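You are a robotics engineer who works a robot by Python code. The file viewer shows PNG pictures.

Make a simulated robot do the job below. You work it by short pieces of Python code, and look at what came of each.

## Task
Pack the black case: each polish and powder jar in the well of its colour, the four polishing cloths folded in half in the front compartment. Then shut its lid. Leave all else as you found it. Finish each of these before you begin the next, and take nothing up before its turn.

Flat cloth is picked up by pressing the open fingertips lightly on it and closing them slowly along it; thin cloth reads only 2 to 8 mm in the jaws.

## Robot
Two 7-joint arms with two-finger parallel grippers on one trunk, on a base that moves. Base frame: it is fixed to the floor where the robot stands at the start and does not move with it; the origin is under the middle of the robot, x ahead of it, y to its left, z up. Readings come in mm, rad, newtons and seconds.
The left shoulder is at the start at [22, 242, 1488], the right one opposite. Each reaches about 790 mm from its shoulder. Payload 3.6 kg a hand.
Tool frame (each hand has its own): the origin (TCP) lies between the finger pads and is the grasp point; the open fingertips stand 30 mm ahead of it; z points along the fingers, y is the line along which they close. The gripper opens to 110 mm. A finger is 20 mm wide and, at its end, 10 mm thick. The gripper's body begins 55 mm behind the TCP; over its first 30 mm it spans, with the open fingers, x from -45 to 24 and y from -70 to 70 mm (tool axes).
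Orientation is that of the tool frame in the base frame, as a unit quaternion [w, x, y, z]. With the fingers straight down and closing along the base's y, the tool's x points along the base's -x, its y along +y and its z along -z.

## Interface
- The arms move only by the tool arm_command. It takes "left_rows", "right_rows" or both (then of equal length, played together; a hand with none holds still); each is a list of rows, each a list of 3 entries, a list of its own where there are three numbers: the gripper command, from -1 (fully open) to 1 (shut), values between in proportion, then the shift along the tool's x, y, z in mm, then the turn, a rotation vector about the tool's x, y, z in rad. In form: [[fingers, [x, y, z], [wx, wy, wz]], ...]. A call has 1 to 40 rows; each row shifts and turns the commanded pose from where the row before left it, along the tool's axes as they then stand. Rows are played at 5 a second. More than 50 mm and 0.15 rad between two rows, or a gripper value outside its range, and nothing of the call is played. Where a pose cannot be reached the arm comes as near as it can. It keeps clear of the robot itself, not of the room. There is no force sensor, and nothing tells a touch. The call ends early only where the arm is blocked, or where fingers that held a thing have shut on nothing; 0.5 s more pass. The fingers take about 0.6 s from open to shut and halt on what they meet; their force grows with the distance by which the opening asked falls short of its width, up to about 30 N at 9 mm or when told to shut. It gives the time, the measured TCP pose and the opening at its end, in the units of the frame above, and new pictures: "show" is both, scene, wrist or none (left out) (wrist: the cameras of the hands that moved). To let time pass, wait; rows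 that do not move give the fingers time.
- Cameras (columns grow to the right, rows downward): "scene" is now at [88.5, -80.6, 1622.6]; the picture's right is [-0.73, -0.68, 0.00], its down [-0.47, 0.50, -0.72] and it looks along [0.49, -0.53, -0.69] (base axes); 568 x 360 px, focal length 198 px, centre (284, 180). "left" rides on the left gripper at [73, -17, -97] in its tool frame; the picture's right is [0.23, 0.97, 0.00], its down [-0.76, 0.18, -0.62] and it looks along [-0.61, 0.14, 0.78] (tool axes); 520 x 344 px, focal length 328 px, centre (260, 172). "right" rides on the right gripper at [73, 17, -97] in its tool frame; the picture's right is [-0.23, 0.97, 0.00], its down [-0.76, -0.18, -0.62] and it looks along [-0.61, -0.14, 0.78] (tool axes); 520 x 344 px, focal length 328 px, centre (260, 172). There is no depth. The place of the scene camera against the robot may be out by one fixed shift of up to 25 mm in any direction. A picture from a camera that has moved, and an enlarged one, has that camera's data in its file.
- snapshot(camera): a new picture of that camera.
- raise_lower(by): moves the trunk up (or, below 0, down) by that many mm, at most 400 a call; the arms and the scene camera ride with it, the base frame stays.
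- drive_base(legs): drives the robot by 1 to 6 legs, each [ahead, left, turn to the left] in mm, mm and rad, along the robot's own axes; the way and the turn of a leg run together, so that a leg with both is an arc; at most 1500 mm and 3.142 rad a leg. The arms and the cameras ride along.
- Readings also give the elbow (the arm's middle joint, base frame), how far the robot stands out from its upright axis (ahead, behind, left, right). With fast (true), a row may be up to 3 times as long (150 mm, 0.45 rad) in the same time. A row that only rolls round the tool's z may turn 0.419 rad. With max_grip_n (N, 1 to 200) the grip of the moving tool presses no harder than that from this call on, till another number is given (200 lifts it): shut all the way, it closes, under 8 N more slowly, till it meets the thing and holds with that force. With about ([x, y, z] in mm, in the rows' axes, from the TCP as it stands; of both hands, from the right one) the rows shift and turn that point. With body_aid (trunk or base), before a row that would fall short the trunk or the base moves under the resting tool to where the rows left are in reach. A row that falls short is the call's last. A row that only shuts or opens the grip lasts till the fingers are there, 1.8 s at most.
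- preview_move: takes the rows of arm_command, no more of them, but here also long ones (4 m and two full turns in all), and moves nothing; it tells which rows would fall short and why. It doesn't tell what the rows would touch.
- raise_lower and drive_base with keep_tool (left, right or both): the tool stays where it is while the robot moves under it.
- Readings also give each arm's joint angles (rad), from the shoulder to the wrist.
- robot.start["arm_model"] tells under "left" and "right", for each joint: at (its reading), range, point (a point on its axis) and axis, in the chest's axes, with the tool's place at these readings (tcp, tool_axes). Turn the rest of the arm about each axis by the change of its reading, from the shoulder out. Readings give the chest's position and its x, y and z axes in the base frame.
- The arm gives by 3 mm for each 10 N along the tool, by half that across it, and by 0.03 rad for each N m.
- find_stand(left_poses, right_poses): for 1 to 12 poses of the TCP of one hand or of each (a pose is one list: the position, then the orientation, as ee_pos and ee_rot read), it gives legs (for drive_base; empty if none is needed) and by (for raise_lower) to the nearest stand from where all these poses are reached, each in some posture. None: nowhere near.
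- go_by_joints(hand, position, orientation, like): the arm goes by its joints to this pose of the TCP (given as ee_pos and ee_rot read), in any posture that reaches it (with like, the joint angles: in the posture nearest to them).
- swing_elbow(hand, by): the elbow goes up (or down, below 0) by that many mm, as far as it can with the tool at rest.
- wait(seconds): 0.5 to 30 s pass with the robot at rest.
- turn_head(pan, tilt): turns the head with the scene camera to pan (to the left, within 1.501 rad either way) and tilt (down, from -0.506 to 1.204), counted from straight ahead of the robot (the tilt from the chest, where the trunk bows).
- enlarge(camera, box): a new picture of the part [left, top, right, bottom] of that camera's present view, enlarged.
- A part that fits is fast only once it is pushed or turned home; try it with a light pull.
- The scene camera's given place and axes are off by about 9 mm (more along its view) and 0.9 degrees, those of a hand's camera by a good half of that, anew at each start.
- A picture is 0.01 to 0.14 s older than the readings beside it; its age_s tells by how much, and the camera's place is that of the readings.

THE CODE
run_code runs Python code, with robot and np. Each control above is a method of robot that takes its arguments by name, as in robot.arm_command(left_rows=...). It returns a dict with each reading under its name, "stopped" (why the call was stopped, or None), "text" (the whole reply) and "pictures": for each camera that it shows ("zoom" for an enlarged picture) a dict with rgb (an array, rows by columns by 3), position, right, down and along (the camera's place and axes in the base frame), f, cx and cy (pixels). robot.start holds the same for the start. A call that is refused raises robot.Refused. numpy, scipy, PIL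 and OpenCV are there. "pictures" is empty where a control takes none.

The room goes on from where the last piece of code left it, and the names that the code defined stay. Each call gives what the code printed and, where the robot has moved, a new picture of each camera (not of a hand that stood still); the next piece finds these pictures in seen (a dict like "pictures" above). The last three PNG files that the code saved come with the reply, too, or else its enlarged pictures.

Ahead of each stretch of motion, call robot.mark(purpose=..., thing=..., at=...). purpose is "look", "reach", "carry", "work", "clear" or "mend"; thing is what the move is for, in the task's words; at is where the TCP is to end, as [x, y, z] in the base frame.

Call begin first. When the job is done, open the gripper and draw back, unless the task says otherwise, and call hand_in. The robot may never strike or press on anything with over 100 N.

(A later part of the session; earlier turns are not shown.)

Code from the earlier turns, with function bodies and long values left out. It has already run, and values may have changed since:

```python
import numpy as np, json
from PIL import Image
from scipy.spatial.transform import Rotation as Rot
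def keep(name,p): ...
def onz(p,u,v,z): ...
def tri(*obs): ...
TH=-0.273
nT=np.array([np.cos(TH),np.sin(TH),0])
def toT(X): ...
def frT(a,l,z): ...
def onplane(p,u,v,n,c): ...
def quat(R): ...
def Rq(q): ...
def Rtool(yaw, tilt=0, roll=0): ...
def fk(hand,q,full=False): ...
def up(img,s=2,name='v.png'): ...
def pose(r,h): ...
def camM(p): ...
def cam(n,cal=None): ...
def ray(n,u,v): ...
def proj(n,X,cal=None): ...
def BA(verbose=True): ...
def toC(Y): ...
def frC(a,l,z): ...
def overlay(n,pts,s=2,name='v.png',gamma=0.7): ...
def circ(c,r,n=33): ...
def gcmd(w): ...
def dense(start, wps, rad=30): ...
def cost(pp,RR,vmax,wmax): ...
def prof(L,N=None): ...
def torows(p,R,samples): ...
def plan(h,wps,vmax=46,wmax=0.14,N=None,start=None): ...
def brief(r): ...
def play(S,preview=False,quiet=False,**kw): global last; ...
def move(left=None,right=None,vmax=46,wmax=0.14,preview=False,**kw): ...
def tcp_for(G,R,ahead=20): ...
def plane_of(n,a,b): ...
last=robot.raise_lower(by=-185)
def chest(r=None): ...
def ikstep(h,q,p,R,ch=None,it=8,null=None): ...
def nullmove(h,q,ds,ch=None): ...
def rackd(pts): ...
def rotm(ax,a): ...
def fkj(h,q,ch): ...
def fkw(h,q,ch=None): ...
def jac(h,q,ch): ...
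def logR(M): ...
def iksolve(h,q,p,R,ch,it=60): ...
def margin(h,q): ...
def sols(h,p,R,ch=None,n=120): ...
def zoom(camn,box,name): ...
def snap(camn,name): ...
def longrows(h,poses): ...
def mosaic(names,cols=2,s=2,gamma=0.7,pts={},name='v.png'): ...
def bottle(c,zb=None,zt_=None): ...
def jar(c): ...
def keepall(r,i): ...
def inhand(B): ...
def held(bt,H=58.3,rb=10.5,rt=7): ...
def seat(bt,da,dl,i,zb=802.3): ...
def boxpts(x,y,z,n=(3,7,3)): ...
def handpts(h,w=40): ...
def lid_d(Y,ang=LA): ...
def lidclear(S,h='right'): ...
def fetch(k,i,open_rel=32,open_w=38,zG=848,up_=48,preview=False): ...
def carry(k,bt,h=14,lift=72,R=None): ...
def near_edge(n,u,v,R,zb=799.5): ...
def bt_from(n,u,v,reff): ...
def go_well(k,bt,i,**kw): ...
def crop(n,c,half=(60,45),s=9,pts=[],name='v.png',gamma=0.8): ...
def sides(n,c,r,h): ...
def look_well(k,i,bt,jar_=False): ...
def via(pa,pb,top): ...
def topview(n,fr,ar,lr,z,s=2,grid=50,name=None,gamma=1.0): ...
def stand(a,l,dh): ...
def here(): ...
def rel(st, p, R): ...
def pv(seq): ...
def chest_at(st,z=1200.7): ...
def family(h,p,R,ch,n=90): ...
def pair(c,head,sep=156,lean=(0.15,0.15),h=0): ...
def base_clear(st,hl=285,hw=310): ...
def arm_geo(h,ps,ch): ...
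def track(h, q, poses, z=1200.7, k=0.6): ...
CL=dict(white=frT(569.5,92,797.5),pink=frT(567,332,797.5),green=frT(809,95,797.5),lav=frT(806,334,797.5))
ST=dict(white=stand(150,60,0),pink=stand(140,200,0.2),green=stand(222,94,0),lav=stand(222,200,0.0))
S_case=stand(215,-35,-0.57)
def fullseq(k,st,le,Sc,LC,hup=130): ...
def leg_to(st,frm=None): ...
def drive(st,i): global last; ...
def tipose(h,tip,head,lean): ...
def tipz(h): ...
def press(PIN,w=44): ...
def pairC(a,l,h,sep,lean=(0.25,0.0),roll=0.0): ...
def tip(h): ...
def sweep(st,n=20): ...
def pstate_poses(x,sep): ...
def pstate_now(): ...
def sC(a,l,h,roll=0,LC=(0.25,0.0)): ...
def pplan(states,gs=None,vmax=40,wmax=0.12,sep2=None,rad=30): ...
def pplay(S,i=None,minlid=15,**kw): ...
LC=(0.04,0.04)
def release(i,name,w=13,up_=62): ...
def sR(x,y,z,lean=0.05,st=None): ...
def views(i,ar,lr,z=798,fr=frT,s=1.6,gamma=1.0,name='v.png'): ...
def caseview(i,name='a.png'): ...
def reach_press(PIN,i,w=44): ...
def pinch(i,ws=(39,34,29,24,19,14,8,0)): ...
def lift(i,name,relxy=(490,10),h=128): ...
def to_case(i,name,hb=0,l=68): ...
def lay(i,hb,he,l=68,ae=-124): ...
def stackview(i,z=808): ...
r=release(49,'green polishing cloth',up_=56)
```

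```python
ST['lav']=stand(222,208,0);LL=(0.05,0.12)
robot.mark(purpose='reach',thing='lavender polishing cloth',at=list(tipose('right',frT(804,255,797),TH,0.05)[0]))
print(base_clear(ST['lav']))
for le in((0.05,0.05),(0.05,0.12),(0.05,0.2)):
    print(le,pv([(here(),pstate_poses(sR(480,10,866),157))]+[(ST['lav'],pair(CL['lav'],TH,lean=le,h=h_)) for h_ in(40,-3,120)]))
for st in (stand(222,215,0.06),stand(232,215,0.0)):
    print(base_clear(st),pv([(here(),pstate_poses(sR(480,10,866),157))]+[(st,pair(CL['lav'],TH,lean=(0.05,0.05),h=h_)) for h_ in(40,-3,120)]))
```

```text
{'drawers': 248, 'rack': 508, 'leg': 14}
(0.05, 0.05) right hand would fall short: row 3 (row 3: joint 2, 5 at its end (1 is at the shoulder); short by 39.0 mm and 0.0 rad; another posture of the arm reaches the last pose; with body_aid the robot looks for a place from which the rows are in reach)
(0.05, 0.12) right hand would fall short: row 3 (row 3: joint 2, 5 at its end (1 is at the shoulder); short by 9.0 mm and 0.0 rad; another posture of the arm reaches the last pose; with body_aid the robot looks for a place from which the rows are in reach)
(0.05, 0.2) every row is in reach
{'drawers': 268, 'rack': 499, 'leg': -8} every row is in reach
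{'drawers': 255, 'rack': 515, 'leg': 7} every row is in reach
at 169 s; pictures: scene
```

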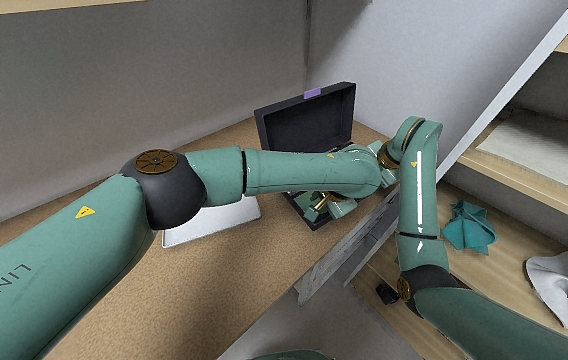

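```python
crop('s32',(150,320),(60,35),9,name='a.png')
for uv in[(189,332),(190,326),(183,331)]: print(toT(onz('s32',*uv,0)))
m,c=plane_of('s32',(189,332),(103,312));print([toT(onplane('s32',u,v,nT,460)) for u,v in[(189,332),(103,312),(189,325),(125,307)]])
mosaic(['r32','r35','l32','l35'],s=1,name='b.png')
```

```text
[453.9 554.7   0. ]
[479.9 554.6   0. ]
[461.8 587.5   0. ]
[array([460. , 575.7, -55.6]), array([460. , 574.6, 636.3]), array([460. , 489.3, 186.8]), array([460. , 498.3, 661.9])]
at 169 s; pictures: a.png, b.png
```

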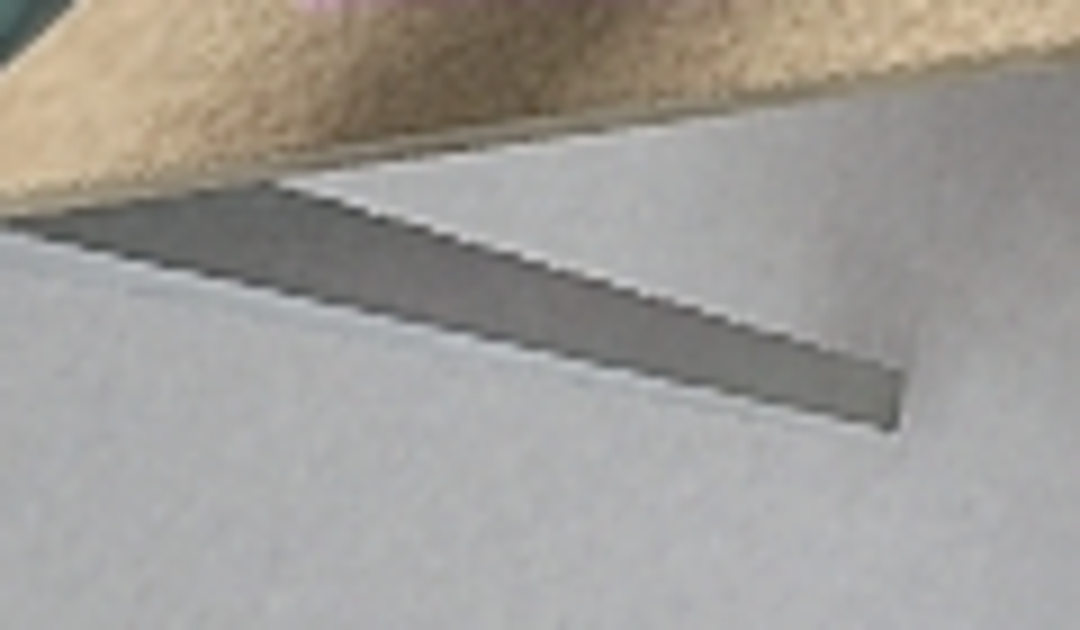

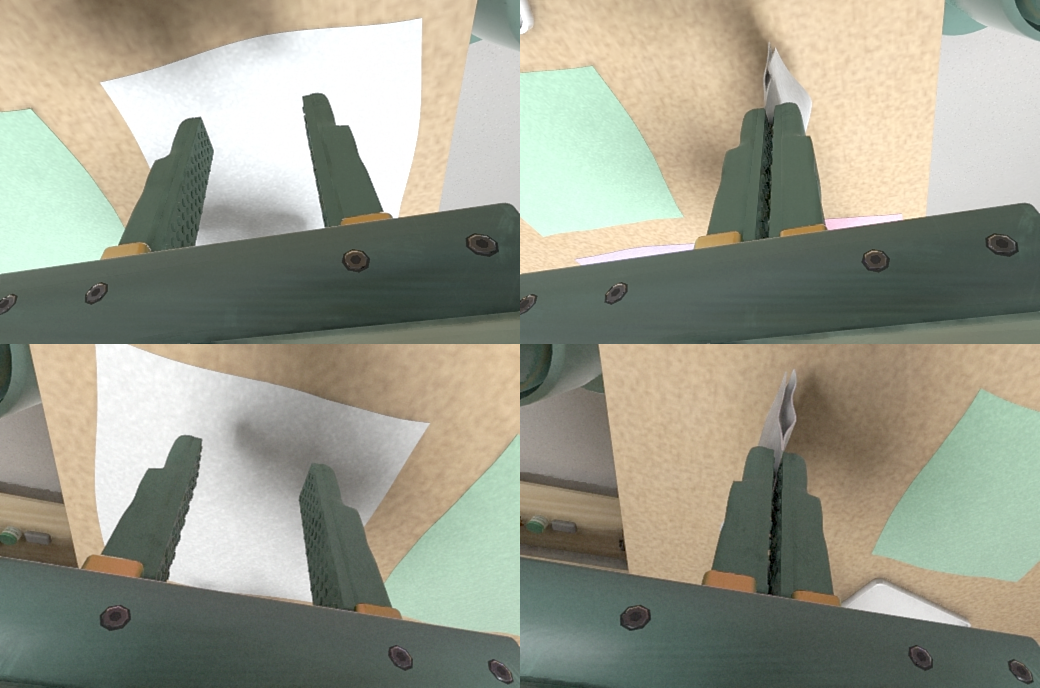

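```python
def base_clear(st,hl=285,hw=310):
    Q=Rot.from_euler('z',st[1]).as_matrix();d={}
    for nm,pts in dict(drawers=[(460,l) for l in range(-347,-760,-20)]+[(a,-347) for a in range(460,700,20)],rack=[(a,-610) for a in range(375,-400,-25)],leg=[(452,553),(482,553),(452,583),(482,583)]).items():
        Y=np.array([Q.T@(frT(a,l,0)-st[0]) for a,l in pts])[:,:2];q=np.abs(Y)-[hl,hw];d[nm]=round((np.linalg.norm(np.maximum(q,0),axis=1)+np.minimum(q.max(1),0)).min())
    return d
ST['lav']=stand(224,218,0.04)
print(pv([(here(),pstate_poses(sR(480,10,866),157))]+[(ST['lav'],pair(CL['lav'],TH,lean=(0.05,0.08),h=h_)) for h_ in(40,-3,120)]))
S=pplan([sR(480,25,866)],gs=[gcmd(44)],sep2=157,vmax=46)
r=pplay(S,50)
sw=sweep(ST['lav']);print(sw)
if r and sw['base']>10 and sw['lid']>40:
    drive(ST['lav'],51);snap('left','l51');snap('right','r51');views(51,(680,930),(200,470))
```

```text
every row is in reach
8 rows: every row is in reach
lid 99.4
left T [ 675.6 -200.9  897.5] w 44.9 elb [ 708.5   88.1 1147. ] [1.54, 0.51, -1.7, 1.69, 1.89, -1.6, 0.11]
right T [ 588.1 -336.4  897.1] w 44.5 elb [ 321.6 -381.4  964.8] [0.8, 0.04, -0.64, 1.6, 2.36, 2.85, 1.06]
t 171.1 stopped None chest [230.9, -125.5, 1200.0]
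>> left joints allow a turn about the tool's z of: [3.142, -3.316]
>> right joints allow a turn about the tool's z of: [1.92, -4.363]
tips C [array([-33.2, 366.9, 867.5]), array([-104.3,  225.4,  867.1])]
{'base': np.float64(14.0), 'lid': np.float64(104.0), 'rack': np.float64(229.0)}
left T [701.8 340.5 897.1] w 44.9 elb [ 565.7  597.6 1146.9] [1.54, 0.51, -1.7, 1.69, 1.89, -1.6, 0.11]
right T [706.7 179.7 897. ] w 44.5 elb [513.2  -8.  965.9] [0.8, 0.04, -0.64, 1.6, 2.36, 2.85, 1.06]
t 173.6 stopped None chest [324.8, 138.5, 1200.0]
stand [225.4 222.2   0. ] 0.028 [540.0, 300.0, 430.0, 310.0]
at 174 s; pictures: scene, right, left, v.png
```

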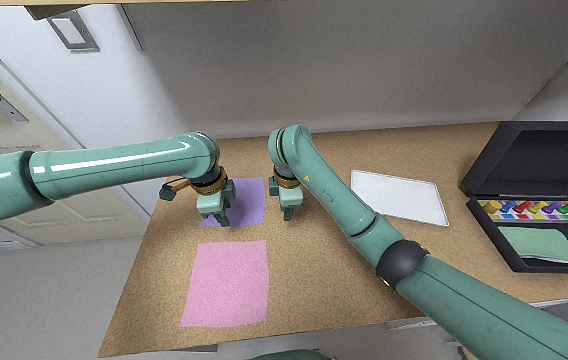

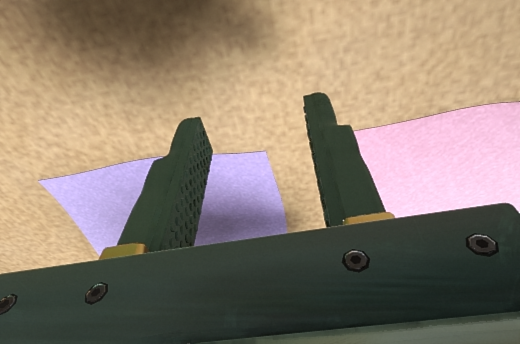

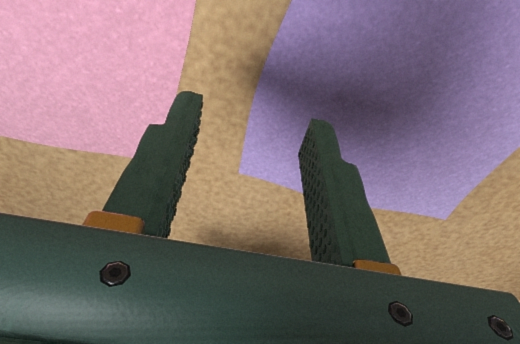

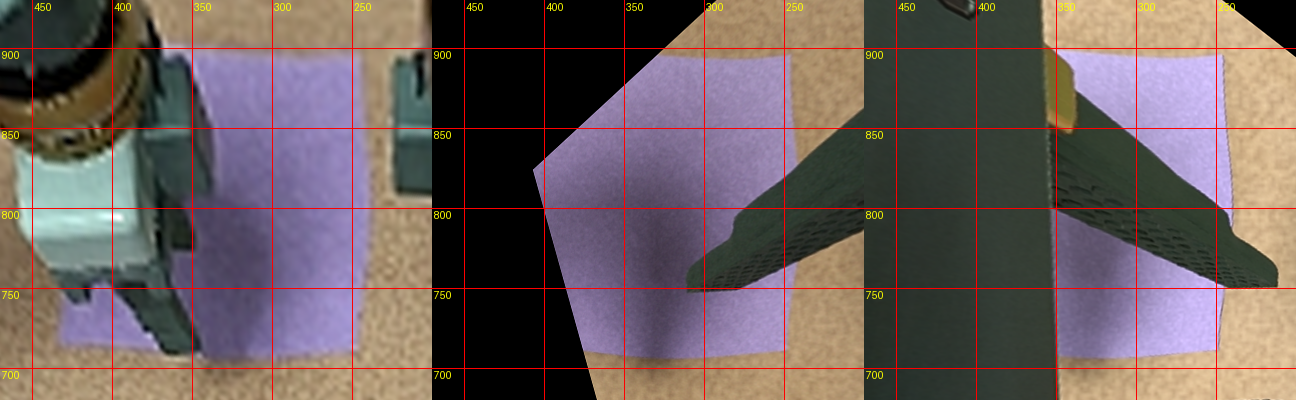

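```python
def pinch(i,ws=(35,26,17,8,0)):
    S={h:[(*pose(last,h),gcmd(w)) for w in ws] for h in('left','right')}
    r=play(S,show='both');keepall(r,i);return r
PIN={'left':tipose('left',frT(808,413,795.7),TH,0.05),'right':tipose('right',frT(803,257,795.7),TH,0.07)}
d=reach_press(PIN,52)
if d is not None and 1.5<min(d) and max(d)<7: r=pinch(53)
```

```text
8 rows: every row is in reach
left T [808.1 414.5 827.9] w 44.1 elb [ 568.6  561.1 1101. ] [1.38, 0.39, -1.58, 1.01, 1.86, -1.51, -0.51]
right T [803.2 254.8 828.4] w 43.7 elb [ 544.3  118.2 1056. ] [1.08, -0.43, -0.06, 0.54, 2.44, 1.83, 1.42]
t 175.9 stopped None chest [324.1, 138.4, 1200.1]
>> left joints allow a turn about the tool's z of: [2.443, -3.84]
>> right joints allow a turn about the tool's z of: [1.571, -4.538]
held short by [1.8 2.1] [array([808. , 413.1, 797.9]), array([803.1, 256.9, 798.5])]
left T [808.2 414.5 827.9] w 2.0 elb [ 568.6  562.  1100.9] [1.38, 0.39, -1.58, 1.01, 1.86, -1.51, -0.52]
right T [802.9 254.9 828.4] w 2.3 elb [ 543.4  118.1 1053. ] [1.07, -0.43, -0.07, 0.56, 2.44, 1.84, 1.41]
t 178.2 stopped None chest [323.9, 138.3, 1200.0]
>> left joints allow a turn about the tool's z of: [2.443, -3.84]
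>> right joints allow a turn about the tool's z of: [1.571, -4.538]
at 178 s; pictures: scene, right, left
```

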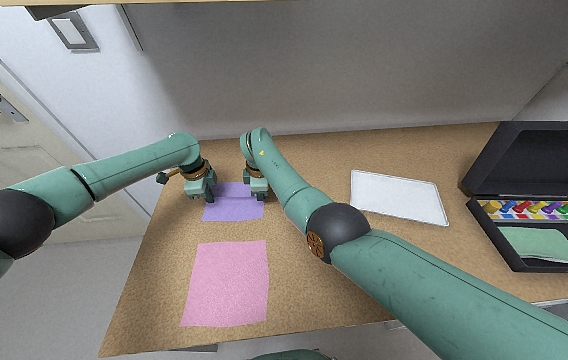

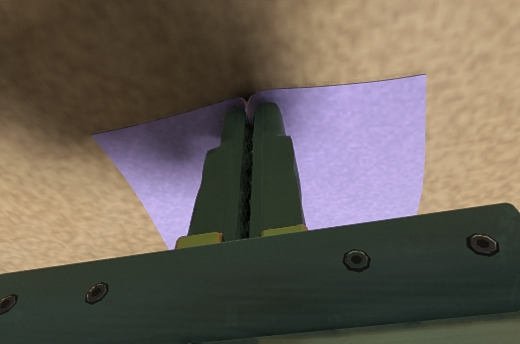

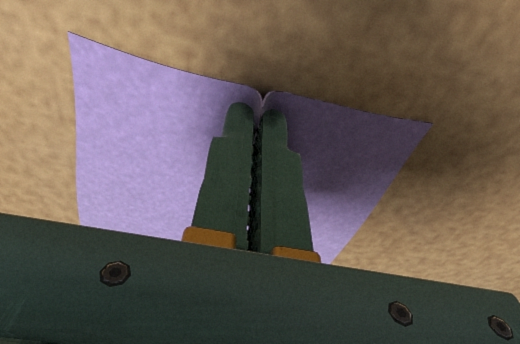

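```python
S_case=stand(216,-46,-0.59)
r=lift(54,'lavender polishing cloth',(505,20));print(sweep(S_case))
x,s_=pstate_now()
print(pv([(S_case,pstate_poses(st,s_)) for st in(sC(-62,68,123,0,LC),sC(-45,68,94,0,LC),sC(-93,68,46,0.17,LC),sC(-124,68,20,0.35,LC),sC(-137,68,70,0.35,LC))]))
for o in track('right',last['right_joint angles'],[(S_case,pstate_poses(st,s_)['right']) for st in(sC(-62,68,123,0,LC),sC(-45,68,94,0,LC),sC(-124,68,20,0.35,LC),sC(-137,68,70,0.35,LC))])[1]: print(o)
```

```text
11 rows: every row is in reach
lid 475.5
left T [727.4 334.7 956.3] w 2.0 elb [ 573.8  588.6 1178.9] [1.66, 0.48, -1.66, 1.61, 2.05, -1.7, 0.08]
right T [732.4 176.6 955.5] w 2.3 elb [ 560.   -26.9 1019. ] [1.03, 0.11, -0.75, 1.54, 2.6, 2.88, 1.16]
t 181.5 stopped None chest [324.9, 138.0, 1199.7]
>> left joints allow a turn about the tool's z of: [3.316, -3.491]
>> right joints allow a turn about the tool's z of: [1.745, -4.363]
tips C [array([-37.9, 904.7, 926.3]), array([-16.5, 750.8, 925.5])]
{'base': np.float64(13.0), 'lid': np.float64(86.0), 'rack': np.float64(167.0)}
every row is in reach
([1.18, 0.15, -0.36, 0.96, 2.59, 2.53, 0.31], 0.07, [350.0, -470.0, 1066.0], 118, np.float64(0.0))
([1.2, 0.05, -0.23, 0.77, 2.57, 2.31, 0.38], 0.29, [369.0, -450.0, 1072.0], 138, np.float64(0.0))
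([0.59, 0.04, 0.12, 1.55, 2.61, 2.16, 0.27], 0.25, [263.0, -387.0, 932.0], 94, np.float64(0.0))
([0.62, 0.13, 0.06, 1.68, 2.56, 2.4, 0.22], 0.28, [254.0, -412.0, 938.0], 84, np.float64(0.0))
at 182 s; pictures: scene, right, left, a.png
```

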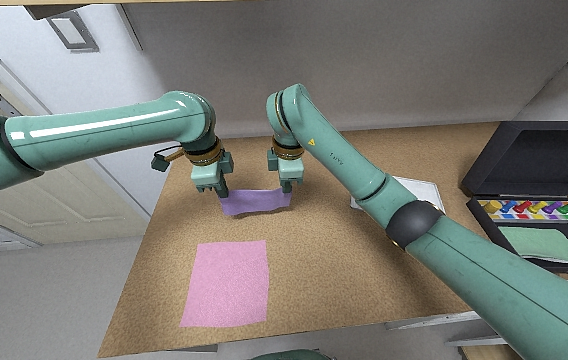

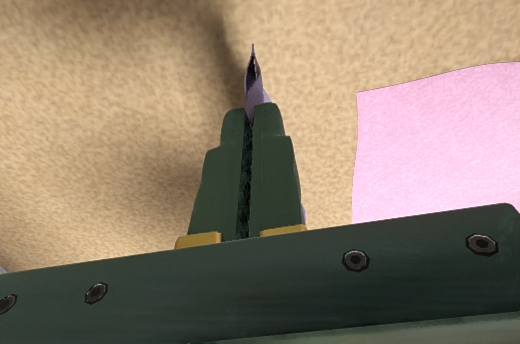

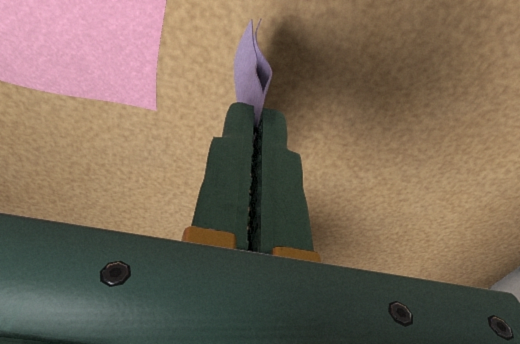

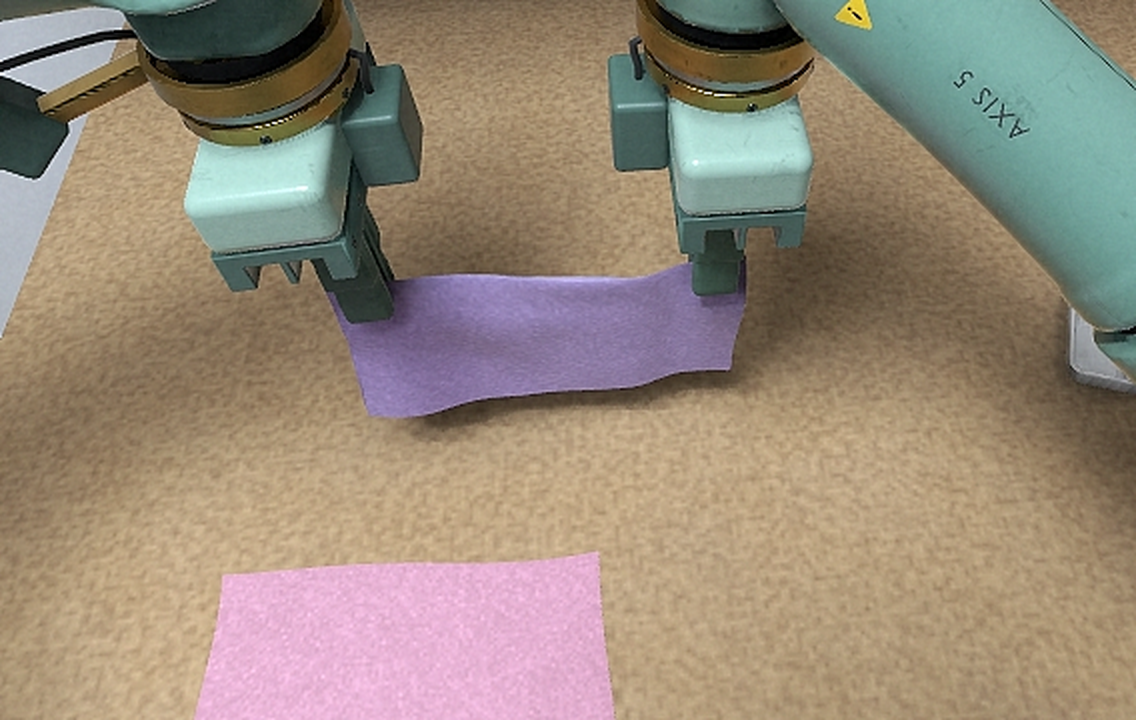

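```python
r=to_case(55,'lavender polishing cloth',4)
```

```text
left T [ 693.3 -248.6  956.1] w 2.0 elb [ 714.    46.3 1179. ] [1.66, 0.48, -1.66, 1.61, 2.05, -1.7, 0.08]
right T [ 604.8 -379.8  955.5] w 2.0 elb [ 346.4 -447.4 1019. ] [1.03, 0.11, -0.75, 1.54, 2.6, 2.88, 1.17]
t 184.1 stopped None chest [227.3, -146.8, 1199.7]
stand [215.1 -51.8   0. ] -0.584 [560.0, 290.0, 420.0, 320.0]
8 rows: every row is in reach
lid 50.8
left T [ 638.5 -420.4  924. ] w 2.0 elb [ 608.  -128.7 1160. ] [1.6, -0.19, -1.71, 0.78, 2.07, -1.64, 0.38]
right T [ 622.3 -577.5  923.9] w 2.3 elb [ 366.8 -457.1 1057.8] [1.16, 0.06, -0.23, 0.87, 2.51, 2.4, 0.34]
t 186.4 stopped None chest [226.0, -148.0, 1199.8]
>> left joints allow a turn about the tool's z of: [3.316, -2.967]
>> right joints allow a turn about the tool's z of: [2.967, -3.491]
tips C [array([-45.9, 144.8, 894. ]), array([-45.4, -10.9, 893.9])]
at 187 s; pictures: scene, right, left, a.png, b.png
```

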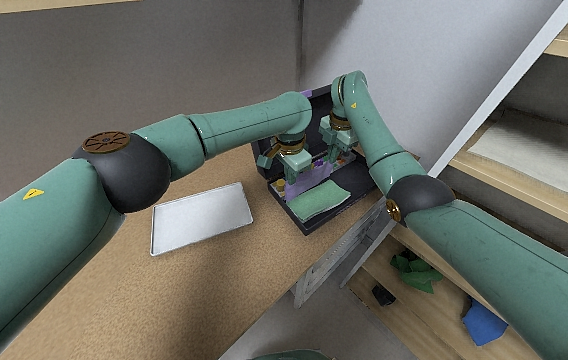

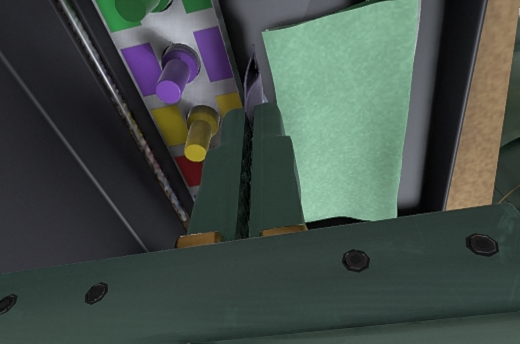

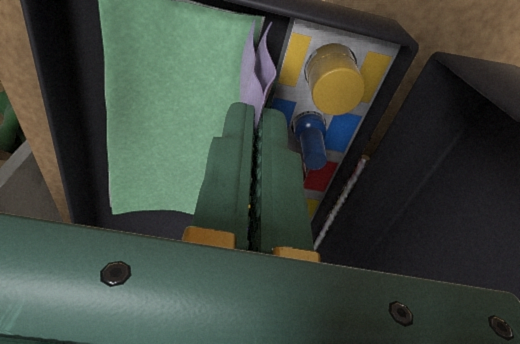

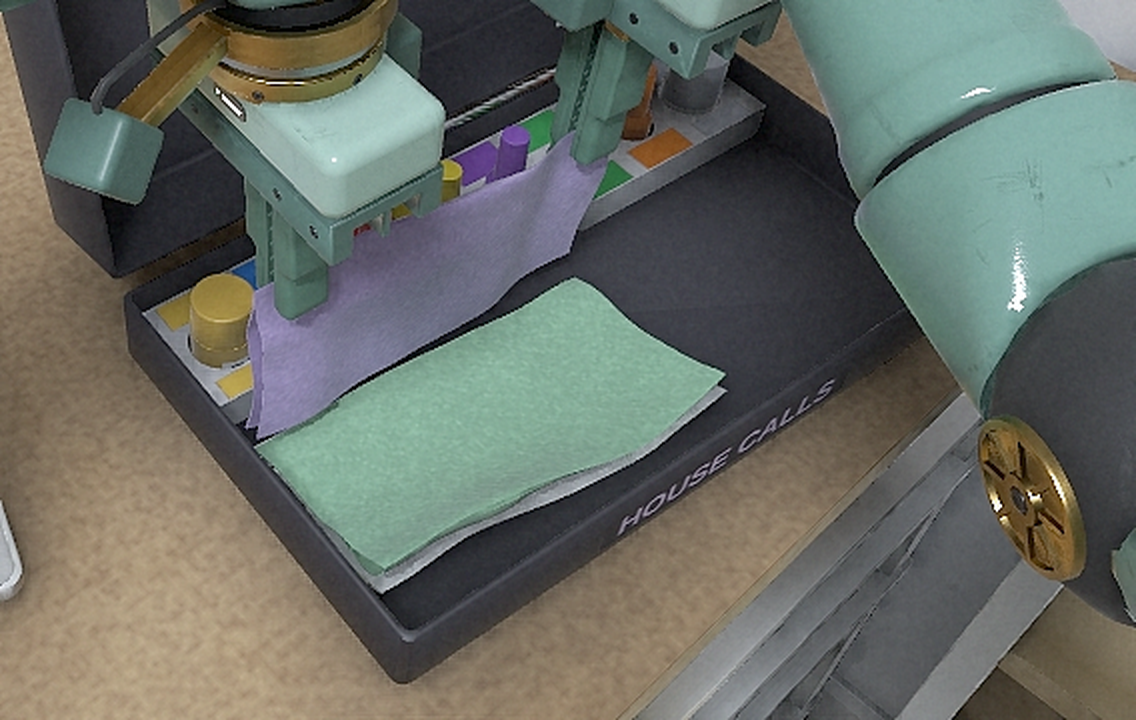

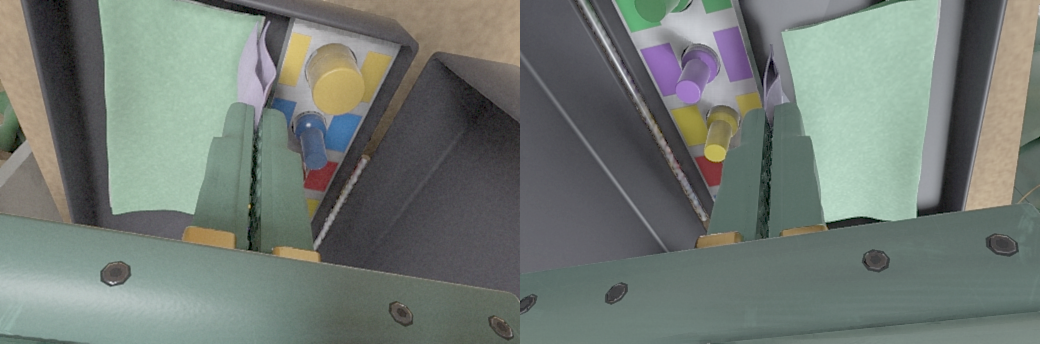

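```python
H=[]
for o in ([('l56',111,213),('s56a',362.5,187)],[('r56',396,219),('s56a',190.5,286.5)],[('r56',262,31),('s56a',289,139)]):
    Y,e=tri(*o);print(toC(Y),e);H.append(Y[2]-800)
if max(H[:2])<32: r=lay(57,5,20,l=66,ae=-126)
```

```text
[-141.4  -23.5  821.3] [1.1, 1.1]
[-135.8  161.4  821.6] [2.0, 2.0]
[-52.5 -22.4 804.7] [0.2, 0.2]
12 rows: every row is in reach
lid 49.5
left T [ 548.5 -411.9  848.6] w 2.0 elb [ 579.1 -147.3 1139.9] [1.55, -0.3, -2.0, 1.13, 1.68, -1.51, 0.92]
right T [ 532.1 -568.7  848.9] w 2.0 elb [ 273.3 -379.   927.1] [0.58, -0.02, 0.18, 1.6, 2.5, 2.22, 0.17]
t 190.4 stopped None chest [226.2, -148.3, 1199.1]
>> left joints allow a turn about the tool's z of: [3.84, -2.094]
>> right joints allow a turn about the tool's z of: [1.396, -3.491]
tips C [array([-126.2,  143.5,  820.4]), array([-125.7,  -11.5,  820.7])]
at 190 s; pictures: scene, right, left, b.png
```

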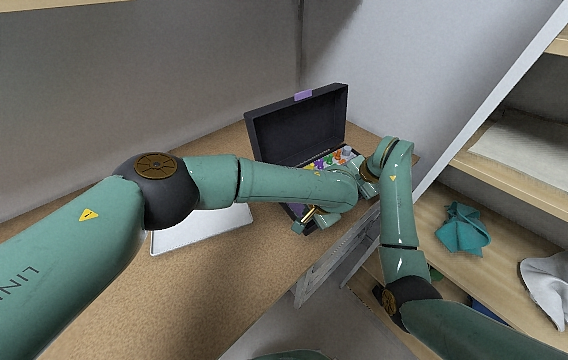

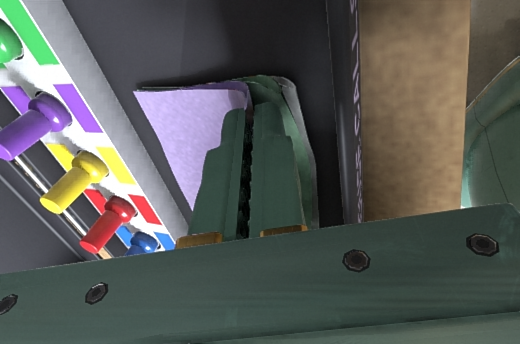

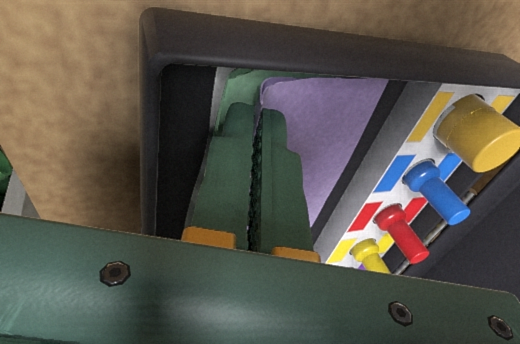

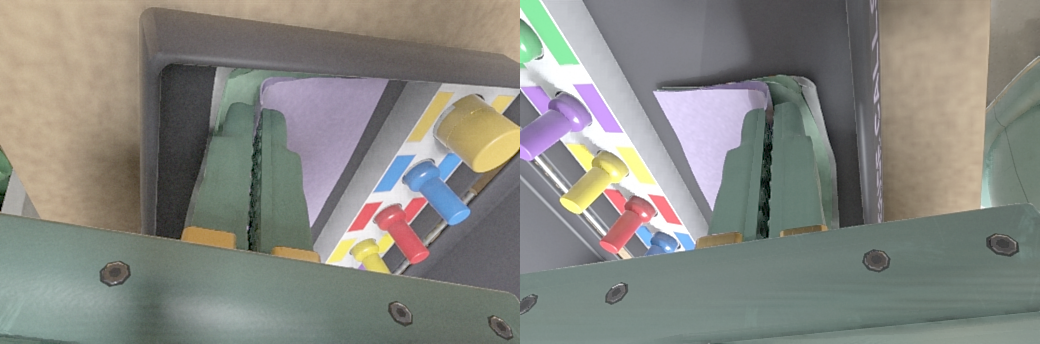

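```python
r=release(58,'lavender polishing cloth',up_=54)
if r: stackview(58,812);zoom('right',[150,15,330,135],'r58a');overlay('r58a',[],name='c.png')
```

```text
6 rows: every row is in reach
lid 145.8
left T [ 535.6 -408.7  903. ] w 29.2 elb [ 588.9 -145.7 1177. ] [1.68, -0.28, -1.93, 1.26, 1.79, -1.61, 1.01]
right T [ 518.3 -568.5  901.8] w 29.2 elb [ 260.3 -411.   933. ] [0.6, 0.09, 0.1, 1.74, 2.45, 2.49, 0.12]
t 192.3 stopped None chest [226.0, -148.3, 1199.2]
>> left joints allow a turn about the tool's z of: [4.014, -2.094]
>> right joints allow a turn about the tool's z of: [2.269, -3.491]
tips C [array([-139.3,  145.2,  874.8]), array([-139.3,  -12.8,  873.7])]
at 192 s; pictures: scene, right, left, b.png, a.png, c.png
```

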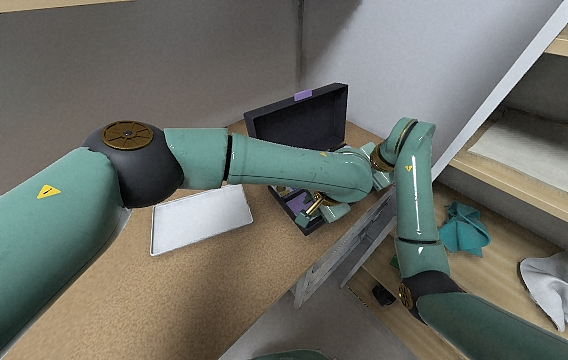

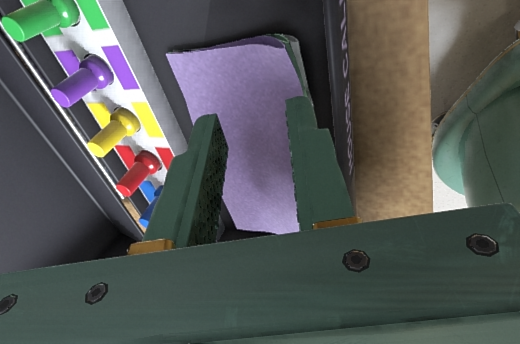

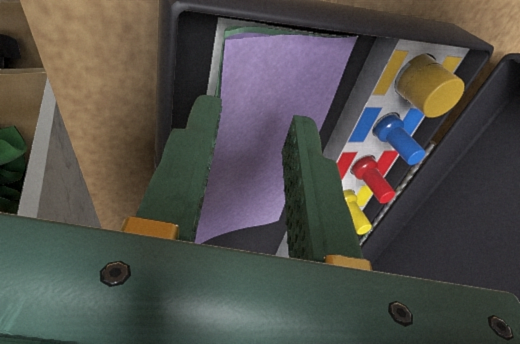

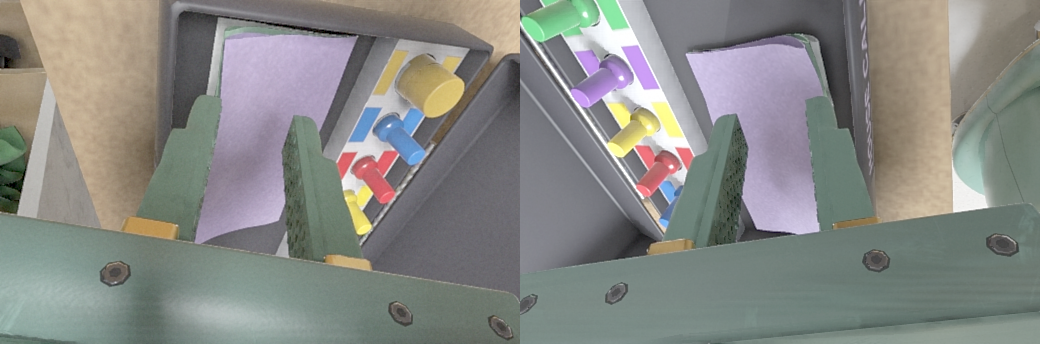

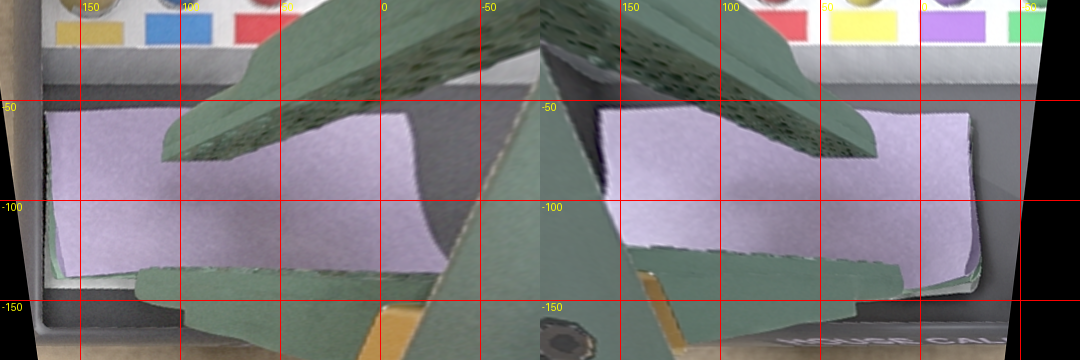

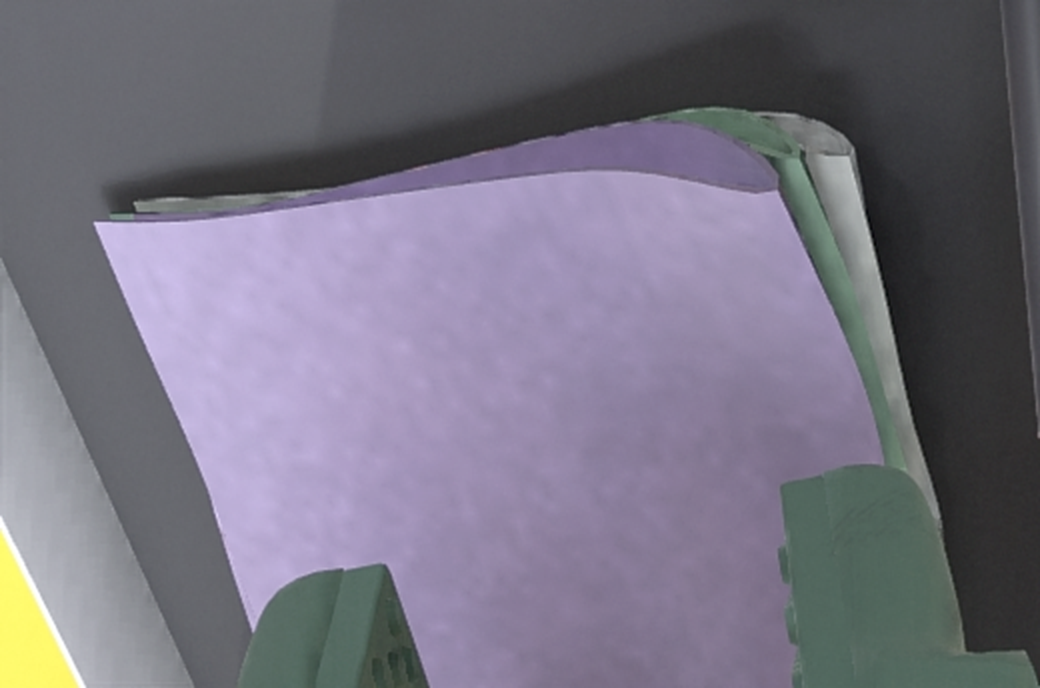

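```python
for st in (stand(200,220,0),stand(170,220,0),stand(140,220,0)):
    for rl in((430,60),(470,40)):
        print(toT(st[0]),rl,pv([(here(),pstate_poses(sR(*rl,866),157))]+[(st,pair(CL['pink'],TH,lean=(0.05,0.05),h=h_)) for h_ in(40,-3,85)]+[(st,pstate_poses(sR(490,20,926,st=st),157))]))
```

```text
[200. 220.   0.] (430, 60) every row is in reach
[200. 220.   0.] (470, 40) every row is in reach
[170. 220.   0.] (430, 60) every row is in reach
[170. 220.   0.] (470, 40) every row is in reach
[140. 220.   0.] (430, 60) every row is in reach
[140. 220.   0.] (470, 40) right hand would fall short: row 3 (row 3: the arm would meet the robot's body; short by 8.0 mm and 0.0 rad; another posture of the arm reaches the last pose; with body_aid the robot looks for a place from which the rows are in reach)
at 192 s; pictures: scene
```

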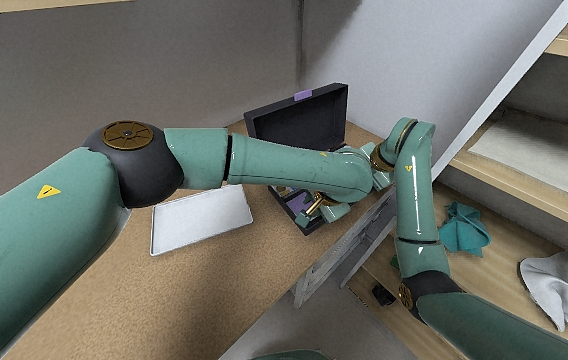

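```python
ST['pink']=stand(175,222,0.04)
robot.mark(purpose='reach',thing='pink polishing cloth',at=list(tipose('right',frT(565,254,797),TH,0.05)[0]))
print(pv([(here(),pstate_poses(sR(425,70,866),157))]+[(ST['pink'],pair(CL['pink'],TH,lean=(0.05,0.05),h=h_)) for h_ in(40,-3,85)]+[(ST['pink'],pstate_poses(sR(490,20,926,st=ST['pink']),157))]))
S=pplan([sR(425,70,866)],gs=[gcmd(44)],sep2=157,vmax=46)
r=pplay(S,59)
sw=sweep(ST['pink']);print(sw)
if r and sw['base']>8 and sw['lid']>40:
    drive(ST['pink'],60);snap('left','l60');snap('right','r60');views(60,(440,690),(200,470))
```

```text
every row is in reach
8 rows: every row is in reach
lid 129.2
left T [ 651.2 -161.4  897.4] w 43.3 elb [ 720.   113.5 1178. ] [1.67, 0.69, -1.89, 1.98, 1.83, -1.46, 0.18]
right T [ 563.3 -294.9  896.9] w 44.1 elb [ 316.9 -401.3  962. ] [0.8, 0.04, -0.84, 1.74, 2.45, 2.88, 1.32]
t 194.4 stopped None chest [226.2, -148.0, 1199.3]
>> left joints allow a turn about the tool's z of: [3.316, -2.967]
>> right joints allow a turn about the tool's z of: [1.571, -4.538]
tips C [array([-61.5, 403.6, 867.4]), array([-133.6,  263.9,  866.9])]
{'base': np.float64(11.0), 'lid': np.float64(145.0), 'rack': np.float64(208.0)}
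left T [592.8 388.3 897.1] w 43.3 elb [ 487.5  651.7 1177. ] [1.66, 0.69, -1.89, 1.98, 1.83, -1.45, 0.17]
right T [599.1 228.2 896.5] w 44.1 elb [460.6  -1.9 962.1] [0.8, 0.04, -0.84, 1.73, 2.45, 2.87, 1.31]
t 197.1 stopped None chest [277.7, 153.6, 1199.2]
stand [178.8 219.2   0. ] 0.035 [480.0, 290.0, 490.0, 310.0]
at 197 s; pictures: scene, right, left, v.png
```

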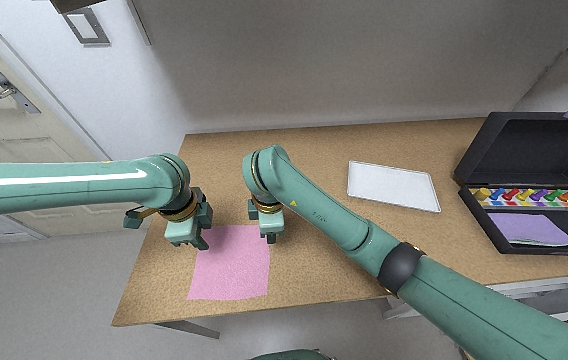

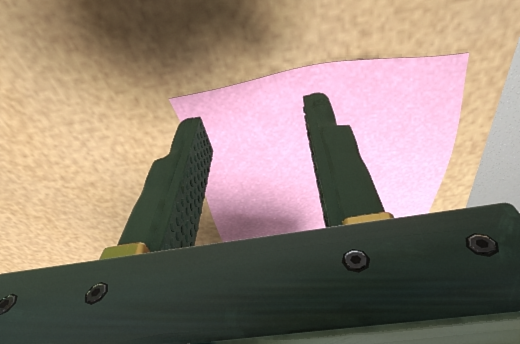

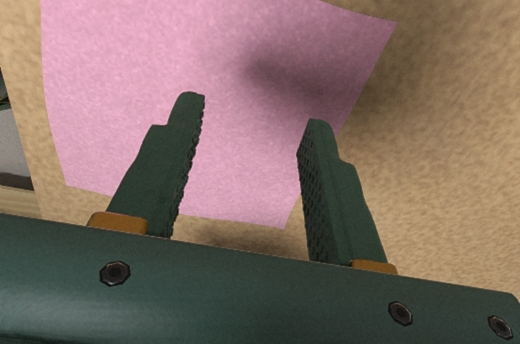

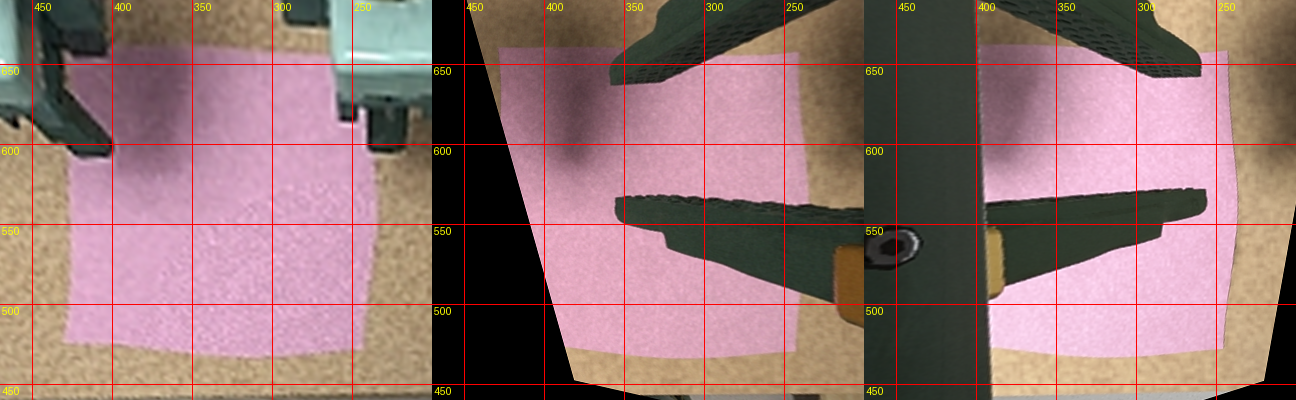

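```python
PIN={'left':tipose('left',frT(568.5,410.5,795.7),TH,0.05),'right':tipose('right',frT(564.5,254,795.7),TH,0.05)}
d=reach_press(PIN,61)
if d is not None and 1.5<min(d) and max(d)<7: r=pinch(62)
```

```text
7 rows: every row is in reach
left T [568.8 411.4 829.5] w 43.3 elb [ 468.7  666.2 1135.9] [1.5, 0.75, -1.92, 1.97, 1.61, -1.35, 0.09]
right T [564.8 252.4 829.9] w 44.1 elb [391.2  33.7 920.9] [0.54, -0.09, -0.78, 1.68, 2.34, 2.62, 1.4]
t 198.9 stopped None chest [276.6, 153.3, 1199.6]
>> left joints allow a turn about the tool's z of: [2.967, -2.793]
>> right joints allow a turn about the tool's z of: [0.524, -4.887]
held short by [3.4 3.7] [array([568.8, 410. , 799.5]), array([564.6, 253.9, 799.9])]
left T [568.1 411.  829.2] w 2.3 elb [ 468.7  666.2 1135.9] [1.5, 0.75, -1.92, 1.98, 1.61, -1.34, 0.09]
right T [563.8 252.6 829.9] w 2.0 elb [390.1  34.4 918.9] [0.53, -0.09, -0.78, 1.69, 2.34, 2.61, 1.41]
t 205.2 stopped None chest [276.5, 153.4, 1199.3]
>> left joints allow a turn about the tool's z of: [2.967, -2.793]
>> right joints allow a turn about the tool's z of: [0.524, -4.887]
at 205 s; pictures: scene, right, left
```

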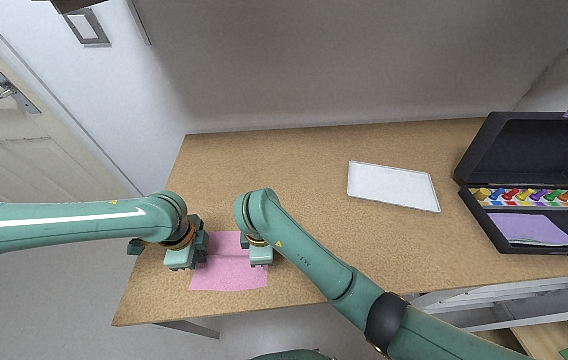

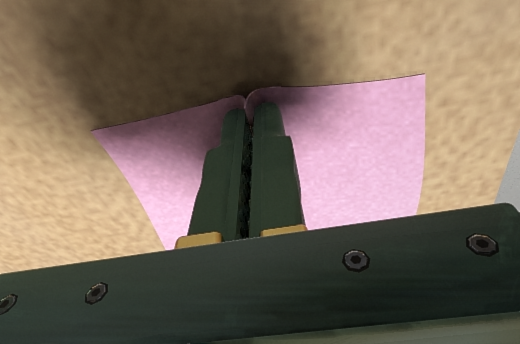

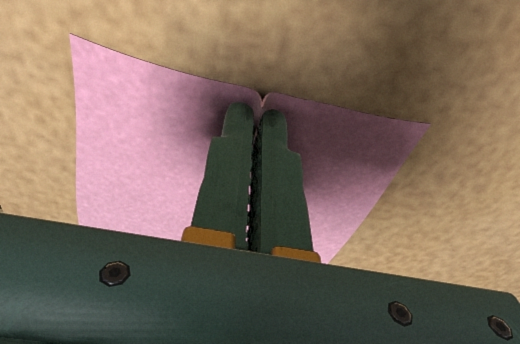

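```python
def lift(i,name,relxy=(490,10),h=128,h1=120):
    x,s_=pstate_now();e=sR(*relxy,798.7+h)
    robot.mark(purpose='work',thing=name+' (fold in half)',at=list(pstate_poses(e,s_)['right'][0]))
    up=x.copy();up[2]+=h1
    S=pplan([up,e],vmax=26,rad=30);r=pplay(S,i)
    if r: zoom('scene',[180,140,340,270],'s%da'%i);overlay('s%da'%i,[],name='a.png',gamma=1)
    return r
r=lift(63,'pink polishing cloth',(490,20),h=131,h1=100);print(sweep(S_case))
x,s_=pstate_now()
print(pv([(S_case,pstate_poses(st,s_)) for st in(sC(-62,66,123,0,LC),sC(-45,66,96,0,LC),sC(-93,66,50,0.17,LC),sC(-127,66,25,0.35,LC),sC(-140,66,75,0.35,LC))]))
```

```text
11 rows: every row is in reach
lid 483.5
left T [665.4 336.5 957.3] w 2.0 elb [ 523.   590.8 1206.2] [1.76, 0.47, -1.8, 1.67, 2.08, -1.57, 0.07]
right T [671.3 176.9 956.7] w 2.0 elb [ 513.   -41.2 1022.8] [1.05, 0.17, -0.81, 1.61, 2.77, 2.79, 1.33]
t 208.4 stopped None chest [277.8, 153.2, 1199.7]
>> left joints allow a turn about the tool's z of: [3.316, -3.316]
>> right joints allow a turn about the tool's z of: [1.745, -4.363]
tips C [array([-99.8, 899.9, 927.3]), array([-77.3, 744.7, 926.7])]
{'base': np.float64(14.0), 'lid': np.float64(102.0), 'rack': np.float64(157.0)}
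every row is in reach
at 209 s; pictures: scene, right, left, a.png
```

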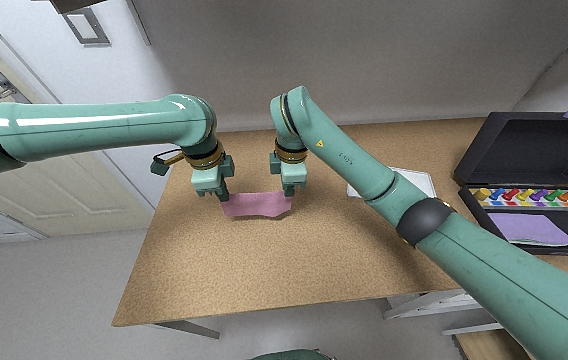

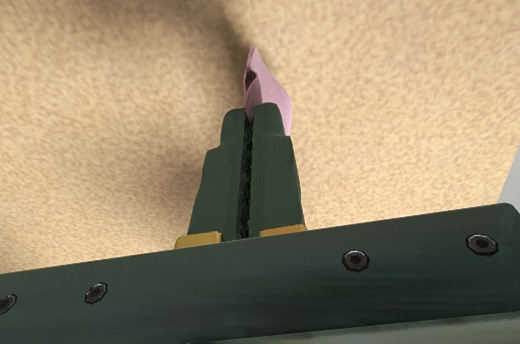

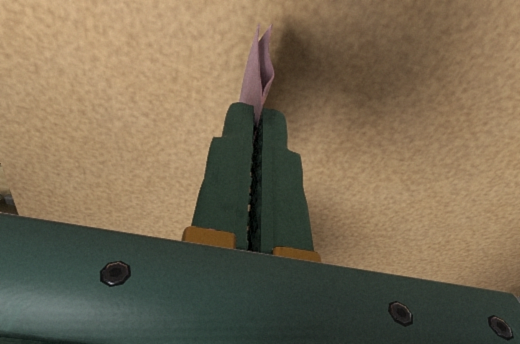

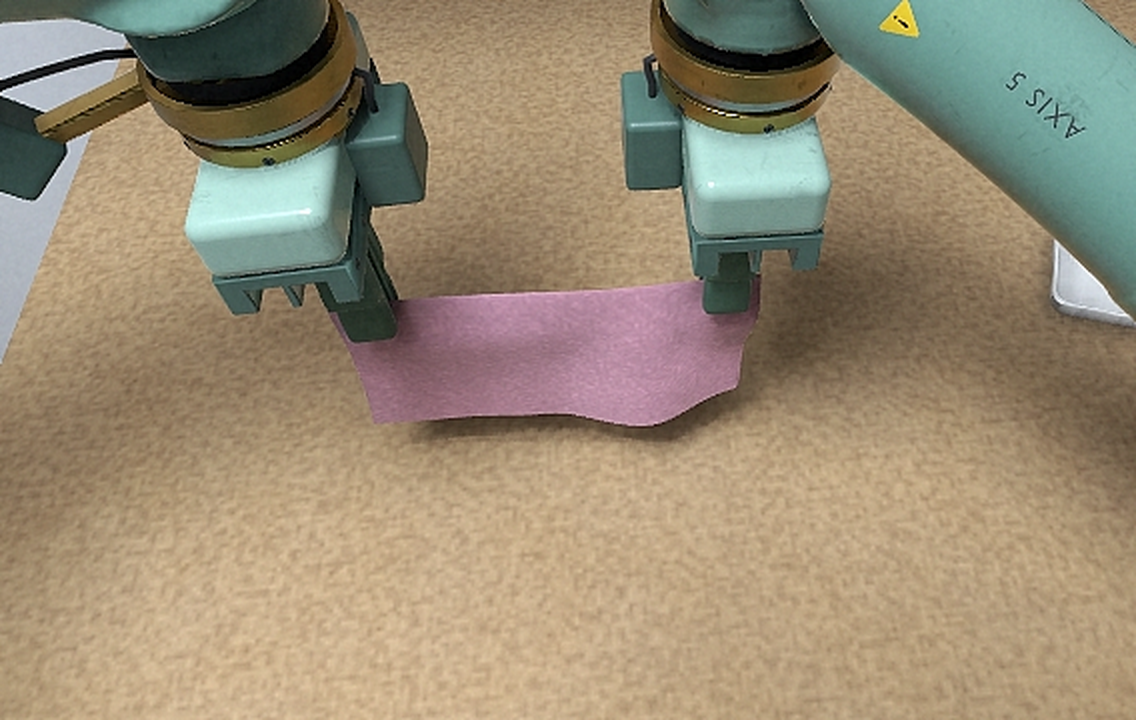

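```python
r=to_case(64,'pink polishing cloth',6,l=67)
```

```text
left T [ 675.2 -237.   957.1] w 2.0 elb [ 709.3   52.2 1206. ] [1.76, 0.47, -1.8, 1.67, 2.08, -1.57, 0.07]
right T [ 586.6 -369.4  957. ] w 2.0 elb [ 330.9 -454.6 1022.9] [1.05, 0.17, -0.81, 1.61, 2.77, 2.79, 1.33]
t 211.2 stopped None chest [223.9, -137.4, 1199.6]
stand [212.6 -49.3   0. ] -0.588 [550.0, 300.0, 430.0, 340.0]
8 rows: every row is in reach
lid 51.3
left T [ 639.1 -420.9  926. ] w 2.0 elb [ 589.7 -133.  1169.1] [1.64, -0.25, -1.82, 0.67, 2.19, -1.59, 0.29]
right T [ 622.4 -578.1  926.3] w 2.0 elb [ 371.8 -445.3 1071.9] [1.2, 0.02, -0.15, 0.77, 2.46, 2.33, 0.33]
t 213.4 stopped None chest [223.0, -138.2, 1200.1]
>> left joints allow a turn about the tool's z of: [3.316, -2.967]
>> right joints allow a turn about the tool's z of: [2.793, -3.491]
tips C [array([-45.2, 144.3, 896. ]), array([-45.1, -11.6, 896.3])]
at 214 s; pictures: scene, right, left, a.png, b.png
```

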